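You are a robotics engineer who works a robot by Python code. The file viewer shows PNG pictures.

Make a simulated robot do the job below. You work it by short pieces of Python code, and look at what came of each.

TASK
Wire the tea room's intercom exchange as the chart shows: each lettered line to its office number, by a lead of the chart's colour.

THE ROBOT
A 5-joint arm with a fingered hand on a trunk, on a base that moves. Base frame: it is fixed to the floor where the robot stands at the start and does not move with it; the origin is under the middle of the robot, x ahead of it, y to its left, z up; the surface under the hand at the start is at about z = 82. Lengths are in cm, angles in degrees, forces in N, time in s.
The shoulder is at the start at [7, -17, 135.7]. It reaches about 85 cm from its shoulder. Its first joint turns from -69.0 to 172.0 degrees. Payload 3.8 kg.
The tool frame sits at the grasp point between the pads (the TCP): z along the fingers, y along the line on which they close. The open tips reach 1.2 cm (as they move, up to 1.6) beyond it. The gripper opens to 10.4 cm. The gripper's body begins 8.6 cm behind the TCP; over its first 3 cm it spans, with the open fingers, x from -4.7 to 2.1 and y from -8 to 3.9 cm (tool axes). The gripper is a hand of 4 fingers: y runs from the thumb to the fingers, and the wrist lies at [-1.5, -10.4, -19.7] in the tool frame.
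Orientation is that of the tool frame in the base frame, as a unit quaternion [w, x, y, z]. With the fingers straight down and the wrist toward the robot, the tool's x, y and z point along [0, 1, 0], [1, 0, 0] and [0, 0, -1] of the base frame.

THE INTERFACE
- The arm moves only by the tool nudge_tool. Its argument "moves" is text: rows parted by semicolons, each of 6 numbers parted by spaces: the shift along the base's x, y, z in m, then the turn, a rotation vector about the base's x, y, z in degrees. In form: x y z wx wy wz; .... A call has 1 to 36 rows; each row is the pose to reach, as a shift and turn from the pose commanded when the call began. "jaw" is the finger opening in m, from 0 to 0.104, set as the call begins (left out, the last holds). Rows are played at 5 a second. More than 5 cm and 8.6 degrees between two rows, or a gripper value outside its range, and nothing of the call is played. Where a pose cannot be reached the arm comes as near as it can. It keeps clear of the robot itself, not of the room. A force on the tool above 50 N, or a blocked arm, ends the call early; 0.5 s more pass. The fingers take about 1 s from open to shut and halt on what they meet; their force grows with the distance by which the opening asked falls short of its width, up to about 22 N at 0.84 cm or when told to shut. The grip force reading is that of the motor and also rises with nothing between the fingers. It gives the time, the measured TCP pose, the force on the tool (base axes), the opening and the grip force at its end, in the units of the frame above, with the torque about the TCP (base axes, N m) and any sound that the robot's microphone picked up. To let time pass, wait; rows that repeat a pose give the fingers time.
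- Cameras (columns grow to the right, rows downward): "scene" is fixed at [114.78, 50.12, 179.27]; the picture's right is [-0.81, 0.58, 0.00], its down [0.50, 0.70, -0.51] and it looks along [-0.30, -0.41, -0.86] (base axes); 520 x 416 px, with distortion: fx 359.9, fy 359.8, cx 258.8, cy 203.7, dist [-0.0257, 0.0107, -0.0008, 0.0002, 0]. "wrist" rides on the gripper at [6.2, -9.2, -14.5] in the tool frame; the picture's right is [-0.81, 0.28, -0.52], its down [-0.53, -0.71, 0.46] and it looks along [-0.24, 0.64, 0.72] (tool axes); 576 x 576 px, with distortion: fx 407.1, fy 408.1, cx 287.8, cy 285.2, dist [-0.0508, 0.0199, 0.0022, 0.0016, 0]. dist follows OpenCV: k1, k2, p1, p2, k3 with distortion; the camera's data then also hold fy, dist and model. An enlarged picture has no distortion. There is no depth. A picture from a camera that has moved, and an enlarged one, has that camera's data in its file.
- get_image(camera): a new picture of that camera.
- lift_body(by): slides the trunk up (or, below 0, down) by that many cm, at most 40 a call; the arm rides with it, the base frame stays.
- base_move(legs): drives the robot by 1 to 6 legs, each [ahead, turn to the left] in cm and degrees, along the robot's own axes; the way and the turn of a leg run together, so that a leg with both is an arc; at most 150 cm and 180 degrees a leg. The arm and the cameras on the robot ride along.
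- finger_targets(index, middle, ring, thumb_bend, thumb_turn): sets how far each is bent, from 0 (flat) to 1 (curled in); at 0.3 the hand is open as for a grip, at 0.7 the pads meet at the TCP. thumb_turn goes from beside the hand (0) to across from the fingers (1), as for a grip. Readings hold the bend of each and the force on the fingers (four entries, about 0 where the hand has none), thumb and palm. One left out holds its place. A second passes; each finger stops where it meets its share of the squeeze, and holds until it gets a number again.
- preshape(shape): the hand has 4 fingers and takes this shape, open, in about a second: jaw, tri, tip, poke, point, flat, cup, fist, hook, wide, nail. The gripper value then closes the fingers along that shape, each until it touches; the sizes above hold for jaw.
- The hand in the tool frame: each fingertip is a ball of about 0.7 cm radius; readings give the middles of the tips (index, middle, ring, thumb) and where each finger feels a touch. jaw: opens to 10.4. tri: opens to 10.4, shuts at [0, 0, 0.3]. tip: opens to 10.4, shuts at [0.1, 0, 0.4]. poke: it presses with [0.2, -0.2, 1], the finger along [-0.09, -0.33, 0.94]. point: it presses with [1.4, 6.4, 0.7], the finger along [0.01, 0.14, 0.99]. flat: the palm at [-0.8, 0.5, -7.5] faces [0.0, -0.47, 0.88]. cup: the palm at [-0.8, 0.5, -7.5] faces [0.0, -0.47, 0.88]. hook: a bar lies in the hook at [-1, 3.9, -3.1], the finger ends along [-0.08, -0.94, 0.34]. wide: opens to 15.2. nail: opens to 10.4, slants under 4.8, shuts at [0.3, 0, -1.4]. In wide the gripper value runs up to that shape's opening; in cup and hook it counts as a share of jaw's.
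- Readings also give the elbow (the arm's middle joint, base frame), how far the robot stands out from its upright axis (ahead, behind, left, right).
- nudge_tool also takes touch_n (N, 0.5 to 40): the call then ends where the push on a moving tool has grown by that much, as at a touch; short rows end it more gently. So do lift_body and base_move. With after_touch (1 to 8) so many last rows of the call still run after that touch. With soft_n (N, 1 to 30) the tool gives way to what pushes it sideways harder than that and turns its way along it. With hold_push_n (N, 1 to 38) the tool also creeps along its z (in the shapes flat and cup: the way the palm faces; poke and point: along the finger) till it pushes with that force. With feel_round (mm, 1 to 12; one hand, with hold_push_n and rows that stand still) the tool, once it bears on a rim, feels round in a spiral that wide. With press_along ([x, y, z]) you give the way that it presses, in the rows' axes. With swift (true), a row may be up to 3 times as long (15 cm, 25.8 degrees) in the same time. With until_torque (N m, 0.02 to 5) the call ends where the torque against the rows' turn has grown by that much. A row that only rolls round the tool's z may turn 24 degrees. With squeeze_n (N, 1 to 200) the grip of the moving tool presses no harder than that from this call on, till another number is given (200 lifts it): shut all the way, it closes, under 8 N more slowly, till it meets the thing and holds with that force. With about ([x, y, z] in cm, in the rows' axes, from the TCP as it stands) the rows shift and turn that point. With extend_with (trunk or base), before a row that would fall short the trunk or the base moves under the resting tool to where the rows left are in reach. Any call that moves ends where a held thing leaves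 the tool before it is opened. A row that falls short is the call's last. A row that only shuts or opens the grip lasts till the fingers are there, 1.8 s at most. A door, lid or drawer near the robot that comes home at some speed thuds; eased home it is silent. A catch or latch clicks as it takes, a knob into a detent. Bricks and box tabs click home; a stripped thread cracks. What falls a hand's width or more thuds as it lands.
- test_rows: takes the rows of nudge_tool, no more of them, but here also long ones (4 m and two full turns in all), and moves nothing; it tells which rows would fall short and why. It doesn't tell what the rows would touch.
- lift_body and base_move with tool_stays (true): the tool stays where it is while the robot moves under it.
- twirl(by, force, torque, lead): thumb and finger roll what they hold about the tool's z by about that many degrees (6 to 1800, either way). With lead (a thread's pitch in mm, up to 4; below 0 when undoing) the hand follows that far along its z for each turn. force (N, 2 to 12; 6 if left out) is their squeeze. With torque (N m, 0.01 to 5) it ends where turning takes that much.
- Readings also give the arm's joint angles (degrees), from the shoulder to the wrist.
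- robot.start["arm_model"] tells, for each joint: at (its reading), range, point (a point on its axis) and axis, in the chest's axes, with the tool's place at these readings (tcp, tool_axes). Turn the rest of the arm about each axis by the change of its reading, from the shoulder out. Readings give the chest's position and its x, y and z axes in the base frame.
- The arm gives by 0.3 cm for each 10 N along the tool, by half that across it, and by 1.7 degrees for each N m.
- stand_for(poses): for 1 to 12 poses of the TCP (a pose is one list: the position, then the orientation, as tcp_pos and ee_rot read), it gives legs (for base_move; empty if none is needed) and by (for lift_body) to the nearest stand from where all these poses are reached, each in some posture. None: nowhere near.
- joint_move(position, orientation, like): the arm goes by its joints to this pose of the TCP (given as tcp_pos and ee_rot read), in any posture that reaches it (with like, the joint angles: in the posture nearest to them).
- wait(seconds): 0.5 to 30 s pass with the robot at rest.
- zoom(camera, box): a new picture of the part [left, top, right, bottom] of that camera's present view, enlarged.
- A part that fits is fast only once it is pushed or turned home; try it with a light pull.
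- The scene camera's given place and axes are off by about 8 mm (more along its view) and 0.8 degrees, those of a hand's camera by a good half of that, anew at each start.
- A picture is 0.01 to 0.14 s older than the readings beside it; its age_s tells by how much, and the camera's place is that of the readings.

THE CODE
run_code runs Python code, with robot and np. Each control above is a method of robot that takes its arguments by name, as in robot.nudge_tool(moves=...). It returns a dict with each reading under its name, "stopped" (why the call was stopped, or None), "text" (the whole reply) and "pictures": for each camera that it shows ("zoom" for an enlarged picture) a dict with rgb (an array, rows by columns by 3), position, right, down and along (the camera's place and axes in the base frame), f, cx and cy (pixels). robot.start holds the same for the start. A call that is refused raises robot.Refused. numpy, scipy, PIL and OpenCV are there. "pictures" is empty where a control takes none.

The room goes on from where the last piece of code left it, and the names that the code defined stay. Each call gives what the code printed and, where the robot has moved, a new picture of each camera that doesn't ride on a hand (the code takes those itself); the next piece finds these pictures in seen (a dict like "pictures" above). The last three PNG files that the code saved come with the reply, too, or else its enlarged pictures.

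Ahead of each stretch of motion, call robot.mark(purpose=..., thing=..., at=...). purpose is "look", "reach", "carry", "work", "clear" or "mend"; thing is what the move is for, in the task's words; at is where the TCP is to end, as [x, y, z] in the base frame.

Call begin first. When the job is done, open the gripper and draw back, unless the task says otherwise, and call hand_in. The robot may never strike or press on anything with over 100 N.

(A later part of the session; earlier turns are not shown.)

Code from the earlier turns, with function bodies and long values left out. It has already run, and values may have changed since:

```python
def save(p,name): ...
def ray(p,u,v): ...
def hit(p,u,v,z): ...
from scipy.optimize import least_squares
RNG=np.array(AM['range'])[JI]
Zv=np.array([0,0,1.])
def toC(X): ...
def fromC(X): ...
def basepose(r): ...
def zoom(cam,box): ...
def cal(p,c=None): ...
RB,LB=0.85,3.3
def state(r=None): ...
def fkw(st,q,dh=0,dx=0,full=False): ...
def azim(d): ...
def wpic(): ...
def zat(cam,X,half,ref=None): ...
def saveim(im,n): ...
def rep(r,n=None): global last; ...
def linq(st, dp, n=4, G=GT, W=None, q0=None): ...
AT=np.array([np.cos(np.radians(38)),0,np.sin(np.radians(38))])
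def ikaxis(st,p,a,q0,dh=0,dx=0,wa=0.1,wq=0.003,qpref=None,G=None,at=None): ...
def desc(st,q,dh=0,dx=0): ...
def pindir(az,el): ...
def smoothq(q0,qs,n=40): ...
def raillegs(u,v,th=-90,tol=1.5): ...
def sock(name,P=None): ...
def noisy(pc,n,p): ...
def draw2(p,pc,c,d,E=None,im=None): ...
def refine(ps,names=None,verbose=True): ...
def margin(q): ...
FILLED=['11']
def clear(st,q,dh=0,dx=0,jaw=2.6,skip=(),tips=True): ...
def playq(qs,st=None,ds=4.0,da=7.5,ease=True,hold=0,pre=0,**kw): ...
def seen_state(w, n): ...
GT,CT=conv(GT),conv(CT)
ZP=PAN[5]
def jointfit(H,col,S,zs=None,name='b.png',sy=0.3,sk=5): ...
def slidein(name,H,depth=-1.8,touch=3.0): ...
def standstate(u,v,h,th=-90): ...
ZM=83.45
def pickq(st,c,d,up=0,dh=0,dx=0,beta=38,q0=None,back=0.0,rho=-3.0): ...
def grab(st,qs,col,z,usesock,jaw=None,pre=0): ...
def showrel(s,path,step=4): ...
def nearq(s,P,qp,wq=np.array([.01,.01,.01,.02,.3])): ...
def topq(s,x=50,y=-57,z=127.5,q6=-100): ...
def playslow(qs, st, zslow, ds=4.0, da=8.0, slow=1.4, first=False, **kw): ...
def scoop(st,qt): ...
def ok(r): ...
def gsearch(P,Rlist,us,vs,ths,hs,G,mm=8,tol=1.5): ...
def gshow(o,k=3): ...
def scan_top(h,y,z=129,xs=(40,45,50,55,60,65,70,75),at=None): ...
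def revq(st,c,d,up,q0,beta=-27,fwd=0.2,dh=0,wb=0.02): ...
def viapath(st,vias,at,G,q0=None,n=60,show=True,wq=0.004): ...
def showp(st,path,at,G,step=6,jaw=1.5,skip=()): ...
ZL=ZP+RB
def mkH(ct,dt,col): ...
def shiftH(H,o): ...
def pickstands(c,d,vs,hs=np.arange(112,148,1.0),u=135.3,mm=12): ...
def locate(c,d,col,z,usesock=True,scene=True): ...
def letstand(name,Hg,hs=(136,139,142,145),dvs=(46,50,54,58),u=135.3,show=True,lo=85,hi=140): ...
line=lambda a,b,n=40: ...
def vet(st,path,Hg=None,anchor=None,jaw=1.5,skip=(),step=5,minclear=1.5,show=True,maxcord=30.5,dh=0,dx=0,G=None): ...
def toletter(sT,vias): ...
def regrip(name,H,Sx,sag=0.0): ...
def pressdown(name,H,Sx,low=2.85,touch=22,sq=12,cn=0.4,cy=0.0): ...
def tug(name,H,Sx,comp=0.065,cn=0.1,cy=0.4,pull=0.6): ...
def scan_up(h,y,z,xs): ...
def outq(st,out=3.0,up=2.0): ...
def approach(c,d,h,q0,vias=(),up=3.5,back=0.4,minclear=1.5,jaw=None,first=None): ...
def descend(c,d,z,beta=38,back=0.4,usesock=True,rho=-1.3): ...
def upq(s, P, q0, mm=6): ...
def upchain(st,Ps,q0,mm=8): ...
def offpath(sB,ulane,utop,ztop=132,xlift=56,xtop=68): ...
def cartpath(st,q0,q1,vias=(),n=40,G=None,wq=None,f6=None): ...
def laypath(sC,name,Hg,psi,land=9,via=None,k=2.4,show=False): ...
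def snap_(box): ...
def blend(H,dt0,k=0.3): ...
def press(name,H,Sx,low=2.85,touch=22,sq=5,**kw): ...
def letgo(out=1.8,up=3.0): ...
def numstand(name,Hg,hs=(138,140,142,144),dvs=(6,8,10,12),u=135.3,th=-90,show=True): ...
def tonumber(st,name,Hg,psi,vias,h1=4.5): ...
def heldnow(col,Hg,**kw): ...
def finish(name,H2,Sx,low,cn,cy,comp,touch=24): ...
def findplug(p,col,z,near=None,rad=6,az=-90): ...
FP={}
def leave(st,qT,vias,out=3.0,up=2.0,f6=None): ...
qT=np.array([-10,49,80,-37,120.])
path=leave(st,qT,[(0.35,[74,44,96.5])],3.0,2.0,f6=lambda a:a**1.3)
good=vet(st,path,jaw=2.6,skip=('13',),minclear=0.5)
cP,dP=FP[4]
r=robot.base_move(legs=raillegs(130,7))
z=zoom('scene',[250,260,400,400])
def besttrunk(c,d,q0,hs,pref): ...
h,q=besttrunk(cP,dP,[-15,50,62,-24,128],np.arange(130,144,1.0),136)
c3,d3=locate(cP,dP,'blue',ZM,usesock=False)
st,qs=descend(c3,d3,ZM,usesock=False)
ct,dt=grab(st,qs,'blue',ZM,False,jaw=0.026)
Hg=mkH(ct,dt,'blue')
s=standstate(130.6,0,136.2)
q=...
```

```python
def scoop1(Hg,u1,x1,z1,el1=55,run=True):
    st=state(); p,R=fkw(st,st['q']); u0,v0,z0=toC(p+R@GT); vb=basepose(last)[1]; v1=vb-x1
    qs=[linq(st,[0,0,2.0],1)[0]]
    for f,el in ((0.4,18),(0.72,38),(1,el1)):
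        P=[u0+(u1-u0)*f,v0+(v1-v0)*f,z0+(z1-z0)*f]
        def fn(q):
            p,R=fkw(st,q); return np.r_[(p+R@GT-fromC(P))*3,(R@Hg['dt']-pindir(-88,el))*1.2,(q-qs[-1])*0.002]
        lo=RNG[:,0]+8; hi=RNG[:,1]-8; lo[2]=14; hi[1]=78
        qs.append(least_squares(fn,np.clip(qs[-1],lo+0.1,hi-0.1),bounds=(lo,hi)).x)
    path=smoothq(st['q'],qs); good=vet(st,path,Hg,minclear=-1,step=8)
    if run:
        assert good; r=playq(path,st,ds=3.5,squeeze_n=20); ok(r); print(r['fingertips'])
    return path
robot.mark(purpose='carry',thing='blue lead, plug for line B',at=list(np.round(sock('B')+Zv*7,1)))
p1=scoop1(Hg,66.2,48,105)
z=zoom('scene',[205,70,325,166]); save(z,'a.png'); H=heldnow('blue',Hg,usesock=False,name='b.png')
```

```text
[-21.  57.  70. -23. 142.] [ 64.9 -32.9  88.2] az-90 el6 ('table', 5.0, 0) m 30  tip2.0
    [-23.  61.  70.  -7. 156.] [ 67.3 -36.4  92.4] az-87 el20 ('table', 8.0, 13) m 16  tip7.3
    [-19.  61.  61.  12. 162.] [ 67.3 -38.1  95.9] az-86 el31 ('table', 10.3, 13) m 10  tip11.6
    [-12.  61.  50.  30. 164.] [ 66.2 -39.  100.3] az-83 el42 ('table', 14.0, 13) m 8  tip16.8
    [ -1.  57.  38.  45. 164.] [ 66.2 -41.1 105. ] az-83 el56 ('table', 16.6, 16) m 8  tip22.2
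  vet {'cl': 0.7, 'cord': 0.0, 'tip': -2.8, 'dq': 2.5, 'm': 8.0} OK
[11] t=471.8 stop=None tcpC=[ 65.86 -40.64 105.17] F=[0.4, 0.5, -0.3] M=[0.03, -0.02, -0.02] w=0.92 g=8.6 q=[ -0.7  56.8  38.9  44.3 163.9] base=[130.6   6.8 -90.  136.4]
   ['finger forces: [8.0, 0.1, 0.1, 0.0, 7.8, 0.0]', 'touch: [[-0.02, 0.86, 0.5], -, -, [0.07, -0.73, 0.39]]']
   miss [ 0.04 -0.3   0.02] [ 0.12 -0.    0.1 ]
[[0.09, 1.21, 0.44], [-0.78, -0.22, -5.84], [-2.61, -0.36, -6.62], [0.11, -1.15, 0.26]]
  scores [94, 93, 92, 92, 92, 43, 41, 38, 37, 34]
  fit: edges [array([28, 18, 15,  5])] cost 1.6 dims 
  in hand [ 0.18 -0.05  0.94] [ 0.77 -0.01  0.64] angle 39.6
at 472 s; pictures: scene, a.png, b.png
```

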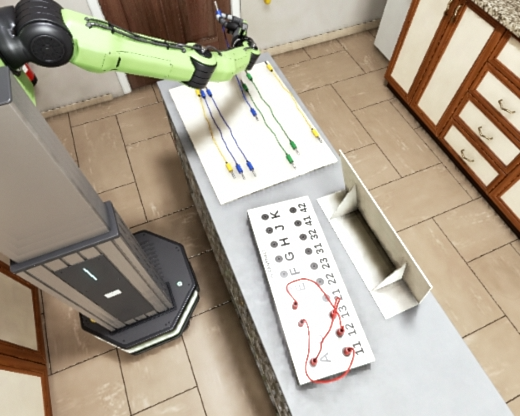

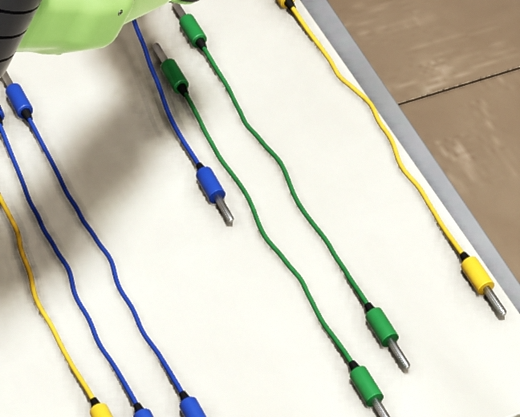

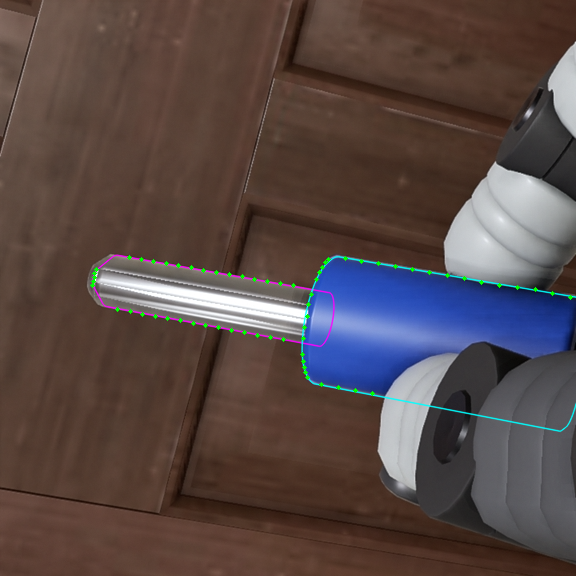

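```python
tipN=toC(hit(cal(z),230,224,ZM)); print(tipN)
def offpath(sB,ulane,utop,xlift,xtop,ztop=132,show=False):
    vb=toC(sB['c'])[1]; du=utop-ulane; p,R=fkw(sB,sB['q']); P0=toC(p+R@GT); vl=vb-xlift; q=sB['q']; qs=[]
    Ps=[[ulane,P0[1]+(vl-P0[1])*0.45,P0[2]+(126-P0[2])*0.4],[ulane,vl+2.5,120.5],[ulane+0.2,vl,126.5],[ulane+0.15*du,vl-0.17*(xtop-xlift),ztop-1.5],[ulane+0.55*du,vl-0.6*(xtop-xlift),ztop],[utop,vb-xtop,ztop]]
    for P in Ps:
        q,e,el=upq(sB,P,q,8); assert e<0.3,(P,e); qs.append(q)
        if show: print('   up',np.round(P,1),q.round(),round(el))
    return smoothq(sB['q'],qs)
def carryplan(name,Hg,tipN,xlift,vend,psi,utop=76,xtop=73,ub2=130,land=9,via=None):
    st=state(); ub,vb,th,hb=basepose(last); vb2=tipN[1]+xlift
    sB=standstate(ub,vb2,hb,th); sB['q']=st['q']
    print('fold',[clear(standstate(ub,v,hb,th),st['q'])[:2] for v in np.linspace(vb,vb2,4)])
    path=offpath(sB,tipN[0],utop,xlift,xtop,show=True); g1=vet(sB,path,Hg,show=False)
    sC=standstate(ub2,vend,hb); sC['q']=path[-1]; pl=laypath(sC,name,Hg,psi,land=land,via=via); g2=vet(sC,pl,Hg,step=6,minclear=1.0)
    return dict(name=name,vb2=vb2,tipN=tipN,xlift=xlift,vend=vend,psi=psi,utop=utop,xtop=xtop,ub2=ub2,land=land,via=via,good=g1 and g2)
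plan=carryplan('B',Hg,tipN,62,112.5,120)
```

```text
[65.17 -9.01 83.45]
fold [('table', 16.8), ('table', 16.8), ('chart', 11.0), ('chart', 2.3)]
   up [ 65.2  -1.4 113.5] [ 30.  48.  14.  59. 158.] 78
   up [ 65.2  -6.5 120.5] [ 41.  47.  14.  54. 152.] 85
   up [ 65.4  -9.  126.5] [ 47.  47.  16.  51. 150.] 90
   up [ 66.8 -10.9 130.5] [ 44.  48.  29.  41. 153.] 90
   up [ 71.1 -15.6 132. ] [ 47.  42.  34.  34. 147.] 90
   up [ 76. -20. 132.] [ 52.  36.  31.  32. 139.] 90
  vet {'cl': 2.3, 'cord': 0.0, 'tip': 22.5, 'dq': 2.8, 'm': 8.1} OK
    [ 34.  41.  40.  31. 145.] [ 73.9  44.7 120.3] az-79 el79 ('chart', 11.8, 18) m 27  tip38.2
    [ 19.  48.  59.  18. 148.] [ 75.3  47.6 118.6] az-70 el68 ('chart', 12.5, 16) m 24  tip36.3
    [  8.  55.  73.   6. 141.] [ 76.2  50.  116.3] az-58 el51 ('chart', 12.8, 16) m 31  tip33.3
    [ -1.  62.  83.  -6. 122.] [ 76.6  52.2 113.5] az-48 el25 ('chart', 14.1, 16) m 50  tip28.7
    [ -8.  67.  91. -17. 102.] [ 77.3  54.7 110.3] az-44 el-0 ('chart', 15.4, 13) m 53  tip23.5
    [-12.  68.  98. -26.  80.] [ 78.1  57.3 107.2] az-42 el-24 ('D', 14.9, 6) m 46  tip18.3
    [-14.  64. 103. -33.  56.] [ 79.2  59.6 104.1] az-40 el-44 ('C', 11.8, 6) m 41  tip13.8
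    [-15.  59. 106. -37.  31.] [ 80.7  61.8 101.2] az-36 el-63 ('C', 9.3, 6) m 38  tip10.0
    [-16.  54. 109. -39.   6.] [82.3 63.7 98.7] az-30 el-81 ('C', 7.1, 0) m 35  tip6.9
    [-17.  47. 104. -32. -13.] [83.4 64.6 94. ] az91 el-90 ('C', 3.1, 0) m 40  tip2.2
  vet {'cl': 3.1, 'cord': 0.0, 'tip': 2.2, 'dq': 4.6, 'm': 23.8} OK
at 472 s; pictures: none, as the robot has not moved
```

```python
st=state(); ub,vb,th,hb=basepose(last)
print([(v,clear(standstate(ub,v,hb,th),st['q'])) for v in (44,46,48,50,53)], desc(standstate(ub,53,hb,th),st['q']))
plan=carryplan('B',Hg,tipN+[0,-1,0],58,112.5,120)
```

```text
[(44, ('chart', 5.7, 20)), (46, ('chart', 4.3, 20)), (48, ('chart', 3.2, 20)), (50, ('chart', 2.5, 20)), (53, ('chart', 2.3, 20))] q=[ -1.  57.  39.  44. 164.] tcp=[ 66.    5.6 105.3] pin=[ 0.07 -0.57  0.82] y=[-0.82 -0.5  -0.28] wrist=[ 65.  28. 105.] elbow=[ 85.  43. 118.] cam=[ 65.  22. 112.]
fold [('table', 16.8), ('table', 16.8), ('chart', 13.6), ('chart', 3.2)]
   up [ 65.2  -4.6 113.5] [ 27.  50.  14.  62. 160.] 79
   up [ 65.2  -7.5 120.5] [ 36.  50.  14.  62. 159.] 87
   up [ 65.4 -10.  126.5] [ 37.  51.  24.  54. 160.] 90
   up [ 66.8 -12.6 130.5] [ 36.  52.  34.  44. 162.] 90
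   up [ 71.1 -19.  132. ] [ 43.  45.  38.  34. 151.] 90
   up [ 76. -25. 132.] [ 52.  36.  31.  32. 139.] 90
  vet {'cl': 3.0, 'cord': 0.0, 'tip': 21.4, 'dq': 3.5, 'm': 8.1} OK
    [ 34.  41.  40.  31. 145.] [ 73.9  44.7 120.2] az-80 el79 ('chart', 11.8, 18) m 27  tip38.1
    [ 19.  48.  59.  18. 148.] [ 75.3  47.6 118.6] az-70 el68 ('chart', 12.5, 16) m 24  tip36.3
    [  8.  55.  73.   6. 141.] [ 76.2  50.  116.3] az-58 el51 ('chart', 12.8, 16) m 31  tip33.3
    [ -1.  62.  83.  -6. 122.] [ 76.6  52.2 113.5] az-48 el25 ('chart', 14.1, 16) m 50  tip28.7
    [ -8.  67.  91. -17. 102.] [ 77.3  54.8 110.3] az-44 el-0 ('chart', 15.4, 13) m 53  tip23.5
    [-12.  68.  98. -26.  80.] [ 78.1  57.3 107.2] az-42 el-24 ('D', 14.9, 6) m 46  tip18.3
    [-14.  64. 103. -33.  56.] [ 79.2  59.6 104.1] az-40 el-44 ('C', 11.8, 6) m 41  tip13.8
    [-15.  59. 106. -37.  31.] [ 80.7  61.8 101.2] az-36 el-63 ('C', 9.3, 6) m 38  tip10.0
    [-16.  54. 109. -39.   6.] [82.3 63.7 98.7] az-30 el-81 ('C', 7.1, 0) m 35  tip6.9
    [-17.  47. 104. -32. -13.] [83.4 64.6 94. ] az91 el-90 ('C', 3.1, 0) m 40  tip2.2
  vet {'cl': 3.1, 'cord': 0.0, 'tip': 2.2, 'dq': 4.6, 'm': 23.8} OK
at 472 s; pictures: none, as the robot has not moved
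```

```python
def carryrun(pl,Hg):
    name=pl['name']; r=robot.base_move(legs=[[round(basepose(last)[1]-pl['vb2'],1),0]]); rep(r); ok(r)
    st=state(); path=offpath(st,pl['tipN'][0],pl['utop'],pl['xlift'],pl['xtop']); r=playslow(path,st,124,slow=2.0); ok(r)
    r=robot.base_move(legs=raillegs(pl['ub2'],pl['vend'])); rep(r); ok(r)
    st=state(); p_=laypath(st,name,Hg,pl['psi'],land=pl['land'],via=pl['via']); assert vet(st,p_,Hg,show=False,minclear=0.8)
    r=playslow(p_,st,124,slow=2.2,da=8.3); ok(r); print(r['fingertips'])
def look_in(name,Hg,**kw):
    S=sock(name); H=heldnow(Hg['col'],Hg,**kw); print('  tip - socket',toC(H['tip']-S).round(2),toC(H['d']).round(3))
    H2=jointfit(H,Hg['col'],S,sy=0.1); H2['col']=Hg['col']; print('  tip - socket',toC(H2['tip']-S).round(2),toC(H2['d']).round(3),H2['ct'].round(2),H2['dt'].round(2))
    save(H['w'],'c.png'); return H,H2
plan.update(vb2=46,xlift=57); S=sock('B')
carryrun(plan,Hg); H,H2=look_in('B',Hg)
```

```text
[None] t=474.6 stop=None tcpC=[ 65.96  -1.01 105.11] F=[0.9, 0.2, -0.3] M=[-0.01, 0.04, -0.03] w=0.92 g=9.2 q=[ -0.6  56.7  38.6  44.4 163.8] base=[130.5  46.5 -89.8 136.3]
   ['finger forces: [8.0, 0.0, 0.1, 0.1, 7.8, 0.0]', 'touch: [[0.02, 0.8, 0.47], -, -, [0.04, -0.7, 0.45]]']
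[21] t=479.7 stop=None tcpC=[ 75.83 -25.86 131.68] F=[0.3, 0.3, -0.8] M=[0.0, -0.03, 0.01] w=1.01 g=8.9 q=[ 51.7  36.1  31.6  32.2 139.7] base=[130.4  46.5 -89.8 136.4]
   ['finger forces: [8.2, 0.1, 0.1, 0.0, 8.4, 0.0]', 'touch: [[-0.01, 0.66, 0.47], -, -, [0.01, -0.76, 0.45]]']
[None] t=483.8 stop=None tcpC=[ 75.24  40.27 131.84] F=[-0.4, -0.4, -0.1] M=[0.02, 0.01, 0.0] w=1.01 g=9.1 q=[ 51.7  36.1  31.7  32.1 139.8] base=[130.5 112.2 -90.2 136.4]
   ['finger forces: [8.2, 0.0, 0.0, 0.0, 8.3, 0.0]', 'touch: [[0.02, 0.66, 0.44], -, -, [0.01, -0.67, 0.45]]']
  vet {'cl': 3.1, 'cord': 0.0, 'tip': 2.2, 'dq': 4.6, 'm': 23.6} OK
[30] t=490.7 stop=None tcpC=[83.92 64.92 94.19] F=[-0.9, 0.1, -0.6] M=[0.01, -0.03, 0.01] w=0.93 g=9.6 q=[-16.8  46.6 102.9 -31.3 -12.4] base=[130.7 112.2 -90.2 136.4]
   ['finger forces: [7.6, 0.1, 0.0, 0.1, 7.6, 0.0]', 'touch: [[0.02, 0.64, 0.48], -, -, [-0.04, -0.72, 0.41]]']
[[0.09, 1.11, 0.4], [-0.78, -0.22, -5.84], [-2.61, -0.36, -6.62], [0.11, -1.15, 0.26]]
  sockets ['F', 'G', 'H', 'J'] noise [ 0.01 -0.02  0.04 -0.06  0.02 -0.1 ] max res 0.022
  scores [76, 76, 76, 76, 76, 76, 76, 76, 26, 19]
  fit: edges [array([26, 14, 15,  5])] cost 2.7 dims 
  in hand [ 0.17 -0.07  0.99] [ 0.82 -0.    0.57] angle 34.6
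  tip - socket [0.31 0.01 2.03] [ 0.05  0.02 -1.  ]
    -0.35 69 45 [0.35 0.03 2.05] [ 0.06  0.01 -1.  ] [ 0.17 -0.14  0.95]
    0 69 44 [0.35 0.04 2.05] [ 0.06  0.01 -1.  ] [ 0.18 -0.14  0.95]
    0.35 80 9 [ 0.27 -0.06  2.  ] [ 0.05  0.02 -1.  ] [ 0.14 -0.01  1.08]
  tip - socket [0.35 0.03 2.05] [ 0.06  0.01 -1.  ] [ 0.17 -0.14  0.95] [0.83 0.02 0.56]
at 491 s; pictures: scene, a.png, b.png, c.png
```

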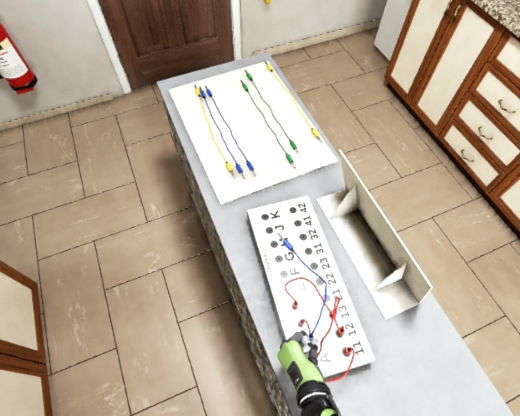

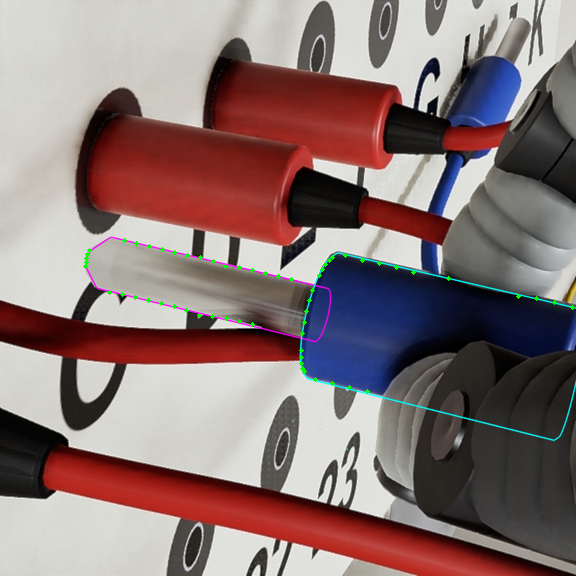

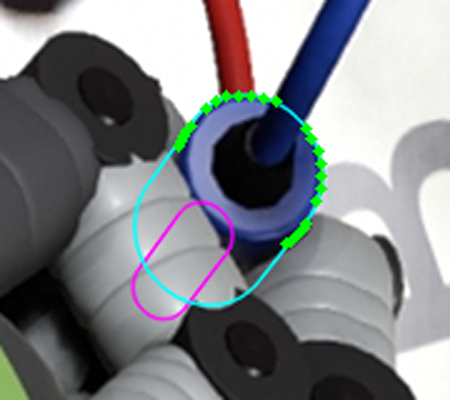

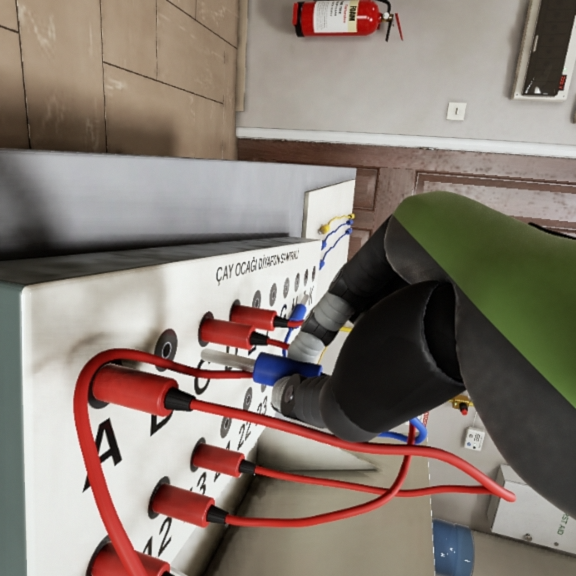

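```python
zw=zoom('wrist',[70,290,270,490]); pw=noisy(cal(zw),H['n'],zw); im=draw2(zw,pw,S+Zv*LB/2,-Zv); im=draw2(zw,pw,H2['c'],H2['d'],None,im); saveim(im,'a.png')
zs=zat('scene',S+Zv*3,45); im=draw2(zs,cal(zs),S+Zv*LB/2,-Zv); saveim(im,'b.png')
pw0=noisy(cal(H['w']),H['n'],H['w'])
for uv in ((250,375),(225,373),(200,372),(165,364),(130,354),(100,357),(83,390)):
    o,d_=ray(pw0,*uv); out=[]
    for uu in (80.5,82,83.5,85,86.5):
        t_=(uu-toC(o)[0])/toC(d_)[0]; X=toC(o+d_*t_); out.append((uu,float(round(X[1]-toC(S)[1],1)),float(round(X[2]-ZP,1))))
    print(uv,out)
```

```text
(250, 375) [(80.5, -4.4, 3.0), (82, -1.9, 3.9), (83.5, 0.5, 4.8), (85, 3.0, 5.7), (86.5, 5.5, 6.6)]
(225, 373) [(80.5, -4.0, 1.5), (82, -1.6, 2.6), (83.5, 0.8, 3.7), (85, 3.3, 4.8), (86.5, 5.7, 5.9)]
(200, 372) [(80.5, -3.5, 0.1), (82, -1.2, 1.3), (83.5, 1.2, 2.6), (85, 3.6, 3.9), (86.5, 6.0, 5.1)]
(165, 364) [(80.5, -3.6, -2.4), (82, -1.2, -0.8), (83.5, 1.2, 0.7), (85, 3.6, 2.3), (86.5, 6.0, 3.8)]
(130, 354) [(80.5, -3.8, -5.1), (82, -1.4, -3.2), (83.5, 1.0, -1.4), (85, 3.4, 0.5), (86.5, 5.8, 2.4)]
(100, 357) [(80.5, -2.7, -6.5), (82, -0.4, -4.5), (83.5, 1.9, -2.4), (85, 4.2, -0.4), (86.5, 6.4, 1.7)]
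(83, 390) [(80.5, 0.8, -4.7), (82, 2.6, -2.9), (83.5, 4.5, -1.1), (85, 6.4, 0.8), (86.5, 8.2, 2.6)]
at 491 s; pictures: a.png, b.png
```

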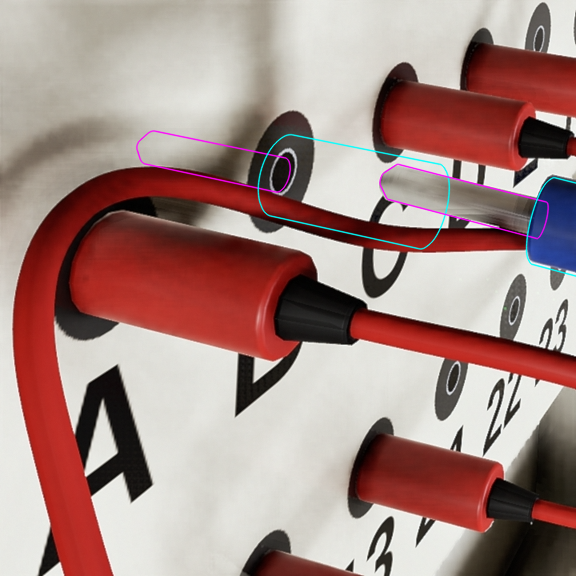

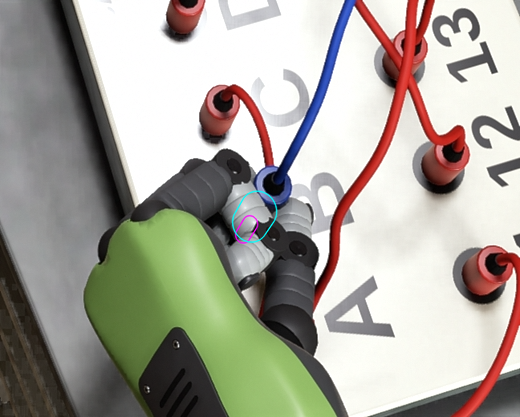

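```python
H2=blend(H2,Hg['dt'],0.2); print(toC(H2['tip']-S))
robot.mark(purpose='work',thing='blue plug into line B',at=list(np.round(S+Zv*3.5,1)))
Sx=slidein('B',H2,depth=-1.7,touch=6.0)
zw=zoom('wrist',[130,290,330,490]); save(zw,'b.png')
```

```text
[0.3  0.02 2.05]
  path [-17.  46. 100. -25. -17.] [-16.  42.  95. -22. -21.] err 0.0 margin 44
[13] t=493.9 stop=None tcpC=[84.19 65.07 90.93] F=[2.6, -0.4, 3.2] M=[-0.04, -0.05, 0.01] w=0.9 g=20.1 q=[-16.1  42.2  95.8 -22.1 -20.9] base=[130.6 112.3 -90.2 136.5]
   ['finger forces: [12.5, 0.1, 0.0, 0.0, 11.2, 0.0]', 'touch: [[0.27, 0.7, 0.61], -, -, [-0.09, -0.55, 0.37]]']
[[0.44, 1.03, 0.43], [-0.78, -0.22, -5.84], [-2.61, -0.36, -6.62], [-0.04, -1.12, 0.25]]
  sockets [] noise [0. 0. 0. 0. 0. 0.] max res None
  gap 1.98 pinch - socket [0.62 0.02 3.63]
at 495 s; pictures: scene, a.png, b.png
```

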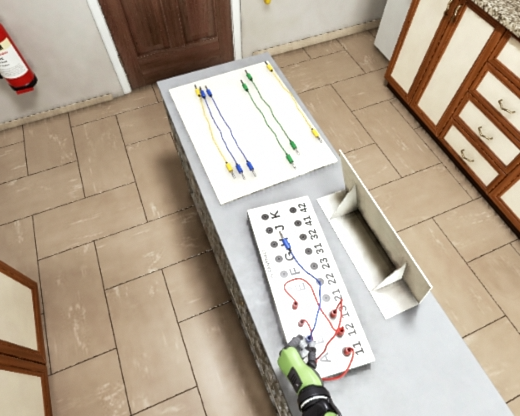

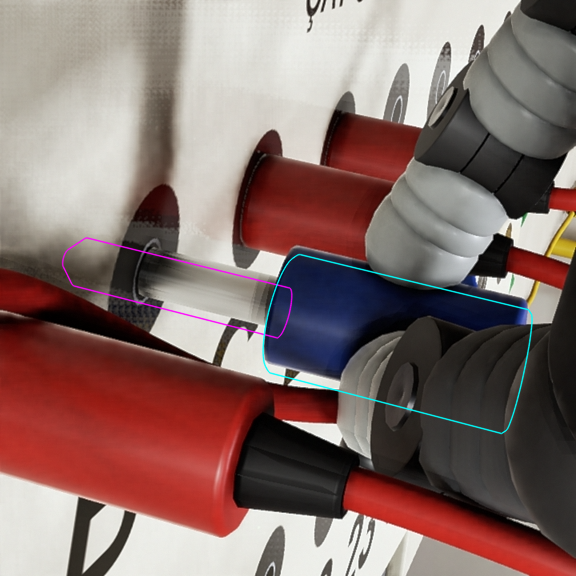

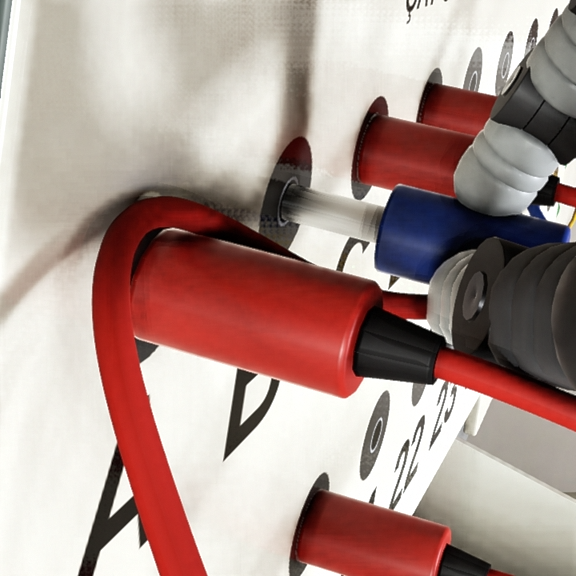

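```python
Sx=regrip('B',H2,Sx,sag=-0.1)
zw=zoom('wrist',[90,280,290,480]); save(zw,'b.png')
```

```text
path [-17.  44.  98. -24. -18.] [-17.  46. 100. -25. -17.] err 0.0 margin 44
[5] t=497.1 stop=None tcpC=[83.4  65.04 92.8 ] F=[0.0, -1.1, -0.1] M=[0.01, 0.01, 0.0] w=2.03 g=0.1 q=[-17.4  46.   99.1 -25.  -17.1] base=[130.5 112.2 -90.3 136.5]
   ['finger forces: [0.0, 0.1, 0.0, 0.0, 0.1, 0.1]']
   miss [-0.34  0.18 -0.35] [0.13 0.15 0.03]
  sockets ['21', 'G', 'H'] noise [-0.05 -0.05 -0.08 -0.08 -0.01 -0.04] max res 0.029
  gap 1.9 pinch - socket [-0.1   0.13  5.57]
at 498 s; pictures: scene, a.png, b.png
```

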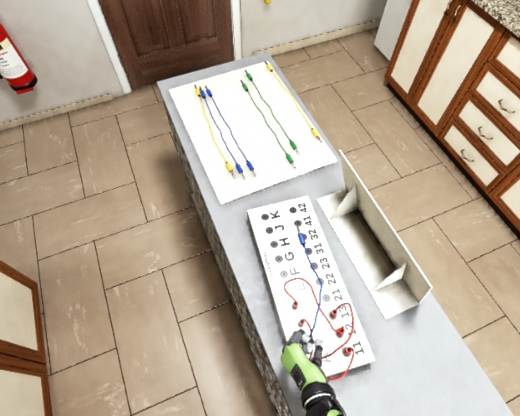

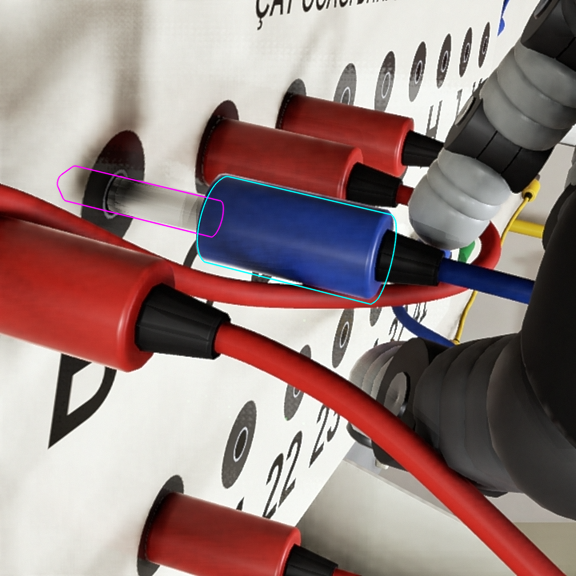

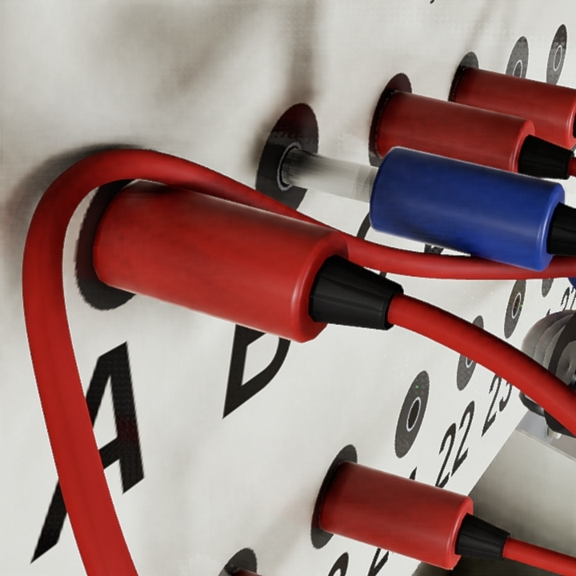

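```python
Sx=press('B',H2,Sx,low=2.35,touch=25,cn=0.1,cy=0.4)
```

```text
path [-17.  46.  99. -26. -17.] [-17.  46.  99. -26. -17.] err 0.0 margin 45
[6] t=499.5 stop=None tcpC=[83.55 64.9  92.93] F=[0.5, -1.0, 1.7] M=[-0.02, -0.01, 0.0] w=0.0 g=5.3 q=[-17.1  45.8  99.6 -25.9 -17. ] base=[130.5 112.2 -90.2 136.5]
   ['mean force: [0.32, 0.09, 0.36]', 'finger forces: [5.4, 0.0, 0.0, 0.0, 4.7, 0.0]', 'touch: [[0.26, 0.38, 0.56], -, -, [-0.03, -0.2, 0.37]]']
   miss [-0.07  0.05  0.08] [ 0.24 -0.05 -0.12]
[[0.11, 0.98, 0.43], [-0.94, -0.43, -5.29], [-2.45, -0.72, -6.25], [0.06, -0.82, 0.44]]
[14] t=502.7 stop=None tcpC=[83.73 64.93 90.57] F=[0.6, 0.3, 19.0] M=[-0.13, 0.04, -0.02] w=0.0 g=5.1 q=[-15.7  42.   93.9 -19.9 -21.3] base=[130.8 112.4 -90.2 136.4]
   ['finger forces: [15.6, 0.0, 0.0, 0.1, 7.3, 0.1]', 'touch: [[0.3, 0.73, 0.54], -, -, [-0.29, -0.32, 0.41]]', 'heard: snap']
   miss [ 0.26 -0.3   1.  ] [-0.79  0.29  0.24]
[[0.05, 0.92, 0.47], [-0.78, -0.28, -5.7], [-2.45, -0.48, -6.44], [-0.46, -0.82, 0.35]]
  sockets ['21'] noise [-0.02  0.02 -0.    0.    0.   -0.01] max res 0.001
  gap 0.06 pinch - socket [ 0.17 -0.01  3.33]
  force back,y 0.7 -0.1 offset back,y 0.14 0.11
at 503 s; pictures: scene, a.png
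```

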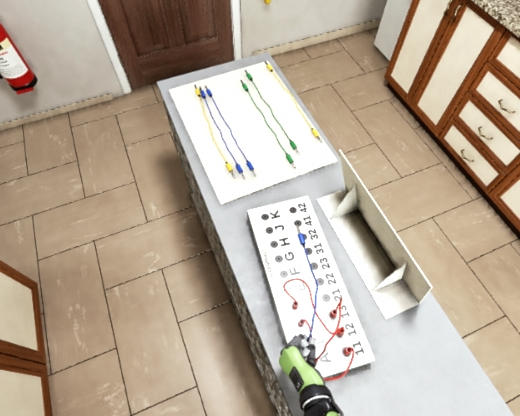

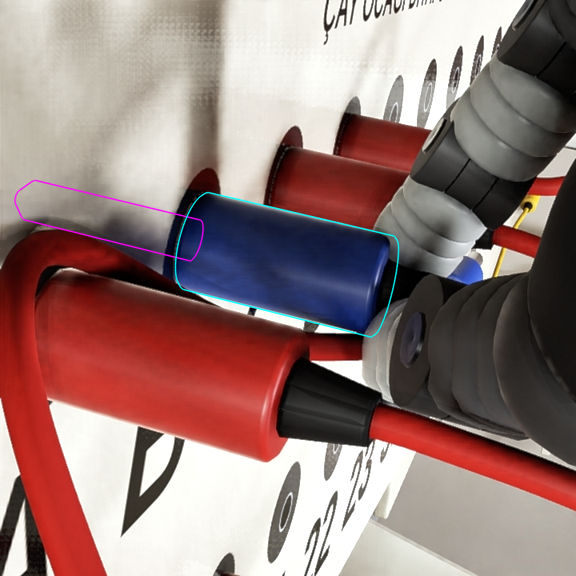

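```python
St=tug('B',H2,Sx,comp=0.052,cn=0.1,cy=0.4); FILLED.append('B')
robot.mark(purpose='clear',thing='blue plug in line B',at=list(np.round(state()['p']+Zv*10,1)))
letgo(out=1.8,up=4.0)
zs=zoom('scene',[266,214,336,270]); cY,dY,E=findplug(zs,'blue',ZL); saveim(draw2(zs,cal(zs),cY,dY,E[0]),'a.png')
z=zoom('scene',[250,215,390,355]); save(z,'c.png')
pickstands(cY,dY,np.arange(56,104,3.0),u=130.7)
```

```text
[6] t=504.8 stop=None tcpC=[83.51 64.85 91.61] F=[-1.0, 0.3, -0.5] M=[0.0, 0.0, -0.01] w=0.0 g=2.7 q=[-16.4  43.7  96.9 -23.5 -19.1] base=[130.4 112.2 -90.2 136.4]
   ['mean force: [0.06, 0.28, 0.02]', 'finger forces: [2.6, 0.0, 0.0, 0.1, 2.4, 0.0]', 'touch: [[0.25, 0.44, 0.48], -, -, [0.3, -0.13, 0.51]]']
   miss [-0.33  0.33 -0.85] [ 0.67 -0.52 -0.25]
  sockets ['21'] noise [-0.04  0.05 -0.01  0.01  0.   -0.02] max res 0.001
  gap 0.06 pinch - socket [0.05 0.01 4.32]
[5] t=507.4 stop=None tcpC=[84.95 65.92 95.4 ] F=[0.6, 0.1, -0.4] M=[-0.08, -0.01, -0.01] w=2.72 g=0.0 q=[-22.1  51.8 106.1 -26.5 -14.5] base=[130.5 112.3 -90.2 136.4]
   ['finger forces: [0.0, 0.0, 0.0, 0.1, 0.0, 0.1]']
   miss [-0.01 -0.01 -0.09] [-0.04  0.24 -0.11]
  found [72.6  39.85 87.67] az -98.8 [114, 71, 69, 52, 46]
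   v77 h133 (132-134) m18 q[-33.  63.  98. -55. 154.]
   v80 h134 (133-135) m29 q[-23.  56.  93. -55. 143.]
   v83 h134 (133-135) m37 q[-15.  51.  89. -56. 135.]
   v86 h134 (133-135) m44 q[ -7.  47.  84. -56. 128.]
   v89 h133 (132-134) m49 q[ -1.  45.  81. -57. 123.]
   v92 h131 (130-132) m54 q[  6.  43.  78. -59. 118.]
   v95 h129 (127-130) m54 q[ 13.  41.  75. -61. 113.]
   v98 h125 (123-126) m50 q[ 20.  41.  74. -65. 108.]
   v101 h119 (117-121) m44 q[ 29.  40.  73. -71. 102.]
at 507 s; pictures: scene, b.png, a.png, c.png
```

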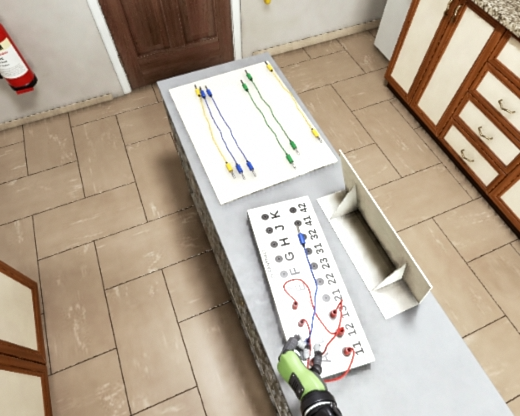

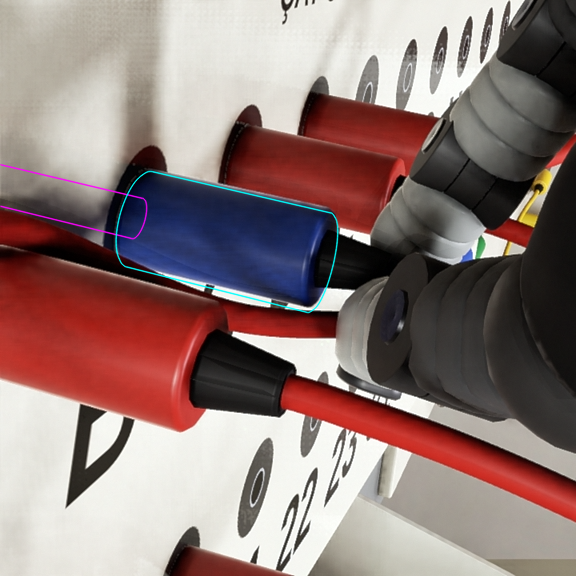

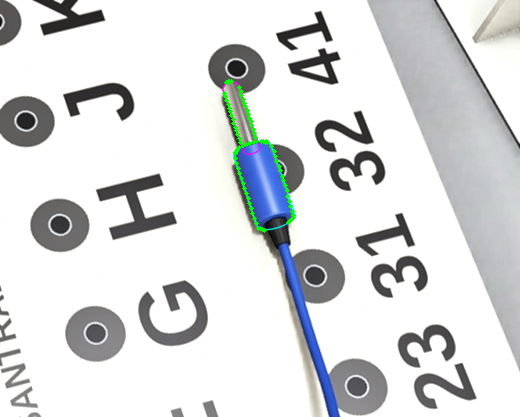

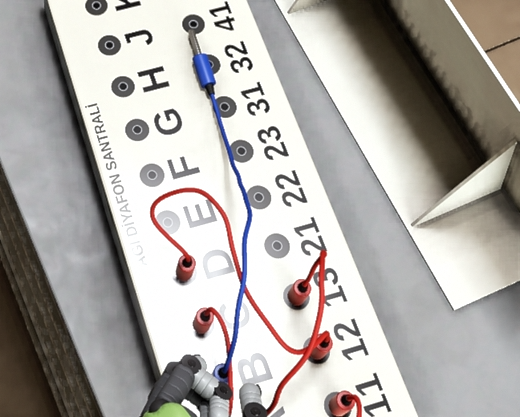

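```python
def rise(dz,fwd=0,du=0):
    st=state(); p,R=fkw(st,st['q']); P=toC(p+R@GT); q=ikaxis(st,fromC(P+[du,-fwd,dz]),-Zv,st['q'],wa=0,wq=np.array([.01,.03,.01,.01,.1]))[0]
    path=line(st['q'],q,12); assert vet(st,path,jaw=2.6,show=False,minclear=0.5); return playq(path,st)
def rollto(c,d,q0,via=None,f6=None,up=3.5,run=True):
    st=state(); qP,ep,er=pickq(st,c,d,up,q0=np.array(q0,float),back=0.4,rho=-1.3); P0=toC(st['p']); P1=toC(c)+[0,0,up]
    via=via or [(0.6,[P0[0]+(P1[0]-P0[0])*0.75,P0[1]+(P1[1]-P0[1])*0.5,P0[2]+(P1[2]-P0[2])*0.4])]
    path=cartpath(st,st['q'],qP,via,f6=f6); good=vet(st,path,jaw=2.6,show=not run)
    if run: assert good; playq(path,st)
    return path,good
robot.mark(purpose='reach',thing='blue lead, plug for office 21',at=list(np.round(cY+Zv*0.7,1)))
rise(8,fwd=2)
r=robot.base_move(legs=[[round(basepose(last)[1]-80,1),0]]); rep(r)
h,q=besttrunk(cY,dY,[-23,56,93,-55,143],np.arange(130,140,1.0),136.4)
h,q=besttrunk(cY,dY,[-23,56,93,-55,143],[136.4],136.4)
path,good=rollto(cY,dY,q,run=False)
```

```text
vet {'cl': 4.1, 'cord': 0.0, 'tip': 99.0, 'dq': 1.6, 'm': 27.3} OK
[4] t=508.7 stop=None tcpC=[ 84.95  63.88 103.35] F=[0.6, -0.4, 0.5] M=[0.01, 0.02, 0.04] w=2.72 g=0.1 q=[-16.5  55.9 116.6 -45.5 -14.2] base=[130.5 112.3 -90.2 136.4]
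   ['finger forces: [0.1, 0.1, 0.0, 0.0, 0.1, 0.0]']
   miss [-0.06 -0.01 -0.07] [-0.22 -0.29  0.05]
[None] t=511.2 stop=None tcpC=[ 84.93  31.83 103.28] F=[0.7, -0.8, -0.1] M=[0.0, -0.02, -0.03] w=2.72 g=0.1 q=[-16.5  55.9 116.5 -45.4 -14.1] base=[130.3  80.2 -90.3 136.4]
   ['finger forces: [0.0, 0.1, 0.0, 0.1, 0.0, 0.0]']
  trunk 133.0 [-24.  57.  96. -57. 144.] [ 0.  0. -0.] 28
  trunk 136.4 [-21.  52.  89. -51. 138.] [ 2.3  1.  -0.8] 34
    [-17.  60. 115. -47.   6.] [ 82.   32.1 102.7] az-75 el-87 ('panel', 14.6, 6) m 29 
    [-19.  63. 113. -48.  25.] [ 80.   33.  101.9] az-35 el-76 ('panel', 13.6, 6) m 31 
    [-20.  66. 110. -50.  45.] [ 78.3  33.9 100.8] az-39 el-63 ('panel', 12.3, 6) m 34 
    [-22.  67. 108. -51.  65.] [76.7 35.  99.5] az-47 el-51 ('panel', 11.0, 6) m 36 
    [-24.  68. 105. -53.  85.] [75.4 36.1 98.1] az-56 el-38 ('panel', 9.6, 6) m 39 
    [-25.  66. 103. -54. 104.] [74.3 37.3 96.3] az-68 el-25 ('panel', 7.9, 6) m 41 
    [-25.  62. 100. -56. 124.] [73.4 38.7 93.9] az-82 el-11 ('panel', 5.8, 6) m 41 
    [-24.  57.  96. -57. 144.] [72.7 40.2 91.2] az-99 el0 ('panel', 3.5, 0) m 28 
  vet {'cl': 3.5, 'cord': 0.0, 'tip': 99.0, 'dq': 3.9, 'm': 27.8} OK
at 511 s; pictures: scene
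```

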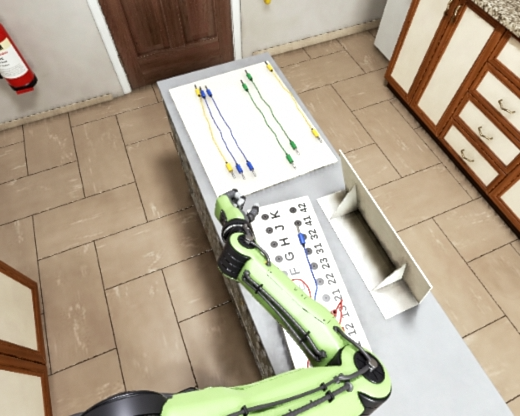

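```python
assert good; playq(path,state())
c3,d3=locate(cY,dY,'blue',ZL)
def descend(c,d,z,beta=38,back=0.4,usesock=True,rho=-1.2):
    w=wpic(); n=refine([w],verbose=False) if usesock else np.zeros(6)
    st=seen_state(w,n); p,R=fkw(st,st['q']); g_=p+R@GT; h=g_[2]-c[2]; qs=[]; lat=abs((g_-c)@np.cross(d,Zv)); rr=rho
    for k in range(6):   # ask for a roll that comes out level; the yaw takes what the arm can't do
        q,ep,er=pickq(st,c,d,-0.2,q0=st['q'],beta=beta,back=back,rho=rr); act=np.degrees(fkw(st,q)[1][2,1]); rr+=np.clip(rho-act,-3,3)*1.3
        if abs(act-rho)<0.3: break
    R=fkw(st,q)[1]; yaw=(azim(R@AT)-azim(d)+180)%360-180; pit=np.degrees(np.arcsin((R@AT)[2]))
    print('  from',round(h,2),'side',round(lat,2),q.round(),'roll',round(act,1),'yaw',round(yaw,1),'pitch',round(pit,1),clear(st,q,tips=False),'margin',round(margin(q)))
    for up in ((min(h,1.7) if lat>0.4 else h*0.5),0.2,-0.65):
        q,ep,er=pickq(st,c,d,up,q0=st['q'],beta=beta,back=back,rho=rr); qs.append(q); assert np.abs(ep).max()<0.1
    return st,qs,(act,yaw,pit)
st,qs,e_=descend(c3,d3,ZL)
```

```text
[22] t=516.0 stop=None tcpC=[72.81 40.66 92.07] F=[-0.6, -0.7, 1.4] M=[-0.05, -0.04, 0.01] w=2.72 g=0.0 q=[-24.1  57.2  96.3 -57.5 143.9] base=[130.4  80.3 -90.3 136.4]
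   ['finger forces: [0.1, 0.1, 0.1, 0.0, 0.1, 0.1]']
   miss [0.02 0.12 0.14] [0.23 0.08 0.07]
  scores [83, 83, 82, 82, 56, 55, 40, 39, 33]
  fit: edges [array([28, 13, 14,  5])] cost 1.1 dims 
  moved by [0.05 0.01 0.  ] -0.5 now [72.65 39.86 87.67] -99.3
  from 3.58 side 0.04 [-19.  51.  88. -51. 134.] roll -1.7 yaw 3.9 pitch -2.9 ('panel', 0.9, 13) margin 38
at 516 s; pictures: scene, a.png
```

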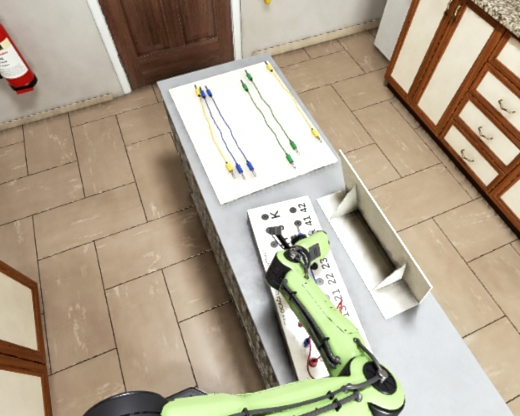

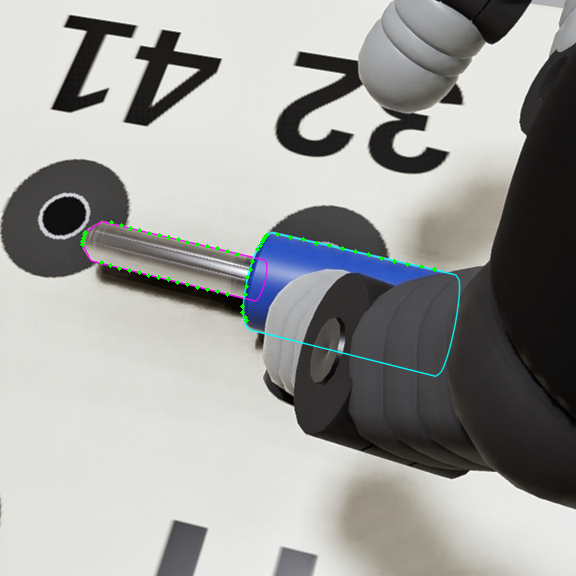

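```python
ct,dt=grab(st,qs,'blue',ZL,True,jaw=0.026); Hg=mkH(ct,dt,'blue')
ub,vb,th,hb=basepose(last)
o=numstand('21',Hg,hs=(139,141,143,145),dvs=(5,7,9,11),u=ub,th=th)
```

```text
[17] t=519.7 stop=stopped in row 16: the force on the tool changed by as much as was asked; the commanded pose now lies on the row's line, as far along as the tool got tcpC=[72.58 40.25 88.33] F=[-0.8, 0.1, 2.0] M=[0.04, 0.03, -0.02] w=2.6 g=0.0 q=[-19.2  51.3  88.3 -51.2 133.3] base=[130.4  80.3 -90.3 136.4]
   ['finger forces: [2.7, 0.1, 0.1, 0.1, 0.0, 0.0]', 'touch: [[-0.63, 2.15, 1.09], -, -, -]', "stopped in row 16: the force on the tool changed by as much as was asked; the commanded pose now lies on the row's line, as far along as the tool got"]
[[-0.01, 1.94, 0.39], [-0.86, -0.51, -4.73], [-2.47, -0.71, -5.52], [0.0, -2.11, 0.31]]
  grip point over the axis -0.12 rho -1.5
[5] t=521.2 stop=None tcpC=[72.79 40.26 88.14] F=[-0.9, 0.4, 3.6] M=[0.0, 0.05, 0.0] w=1.3 g=8.2 q=[-19.3  51.1  88.2 -51.  133.3] base=[130.5  80.4 -90.3 136.4]
   ['mean force: [-0.47, 0.4, 2.9]', 'finger forces: [8.8, 0.0, 0.1, 0.0, 6.0, 0.0]', 'touch: [[-0.02, 0.81, 0.56], -, -, [-0.02, -0.94, 0.26]]']
   miss [ 0.06  0.02 -0.07] [-0.16 -0.2  -0.  ]
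[[0.15, 1.18, 0.46], [-0.84, -0.32, -5.21], [-2.49, -0.66, -5.99], [0.06, -1.55, 0.24]] contacts outward [0.18 0.07]
  sockets ['42', 'J'] noise [ 0.04  0.21  0.    0.   -0.   -0.04] max res 0.005
  scores [56, 56, 56, 56, 40, 24, 22, 20, 17, 15]
  fit: edges [array([28, 14,  5,  5])] cost 2.7 dims 
  in hand [ 0.38 -0.09  0.9 ] [0.78 0.02 0.63] angle 39.0 height -0.02 -0.069
  depth -0.29
   (139, 61.9, 26.0, 2, 0.5, ('panel', 3.3, 1), array([-49.,  55., 105., -94.,  77.]))
   (139, 63.9, 24.0, 5, 0.0, ('panel', 3.3, 1), array([-45.,  53., 104., -96.,  73.]))
   (139, 65.9, 22.0, 11, 0.0, ('panel', 3.3, 1), array([-39.,  52., 102., -99.,  70.]))
   (139, 67.9, 20.0, 14, 0.0, ('panel', 3.3, 1), array([ -33.,   50.,   99., -101.,   67.]))
   (141, 61.9, 20.0, 10, 0.0, ('panel', 3.3, 1), array([-43.,  50.,  99., -95.,  74.]))
   (141, 63.9, 18.0, 15, 0.0, ('panel', 3.3, 1), array([-38.,  49.,  97., -97.,  71.]))
   (141, 65.9, 16.0, 15, 0.0, ('panel', 3.3, 1), array([ -33.,   48.,   94., -100.,   69.]))
   (141, 67.9, 12.0, 13, 0.0, ('panel', 3.3, 1), array([ -26.,   46.,   90., -102.,   66.]))
   (143, 61.9, 14.0, 17, 0.0, ('panel', 3.3, 1), array([-37.,  47.,  92., -95.,  73.]))
   (143, 63.9, 12.0, 17, 0.0, ('panel', 3.3, 1), array([-32.,  46.,  89., -98.,  70.]))
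   (143, 65.9, 8.0, 15, 0.0, ('panel', 3.3, 1), array([ -26.,   45.,   86., -100.,   68.]))
   (143, 67.9, 4.0, 13, 0.0, ('panel', 3.3, 1), array([ -20.,   43.,   81., -102.,   67.]))
   (145, 61.9, 8.0, 20, 0.0, ('panel', 3.3, 1), array([-31.,  43.,  84., -95.,  72.]))
   (145, 63.9, 6.0, 18, 0.0, ('panel', 3.3, 1), array([-26.,  43.,  81., -97.,  70.]))
   (145, 65.9, 2.0, 15, 0.0, ('panel', 3.3, 1), array([-20.,  42.,  77., -99.,  69.]))
   (145, 67.9, -4.0, 13, 0.0, ('panel', 3.3, 1), array([ -14.,   41.,   71., -101.,   68.]))
at 521 s; pictures: scene, b.png
```

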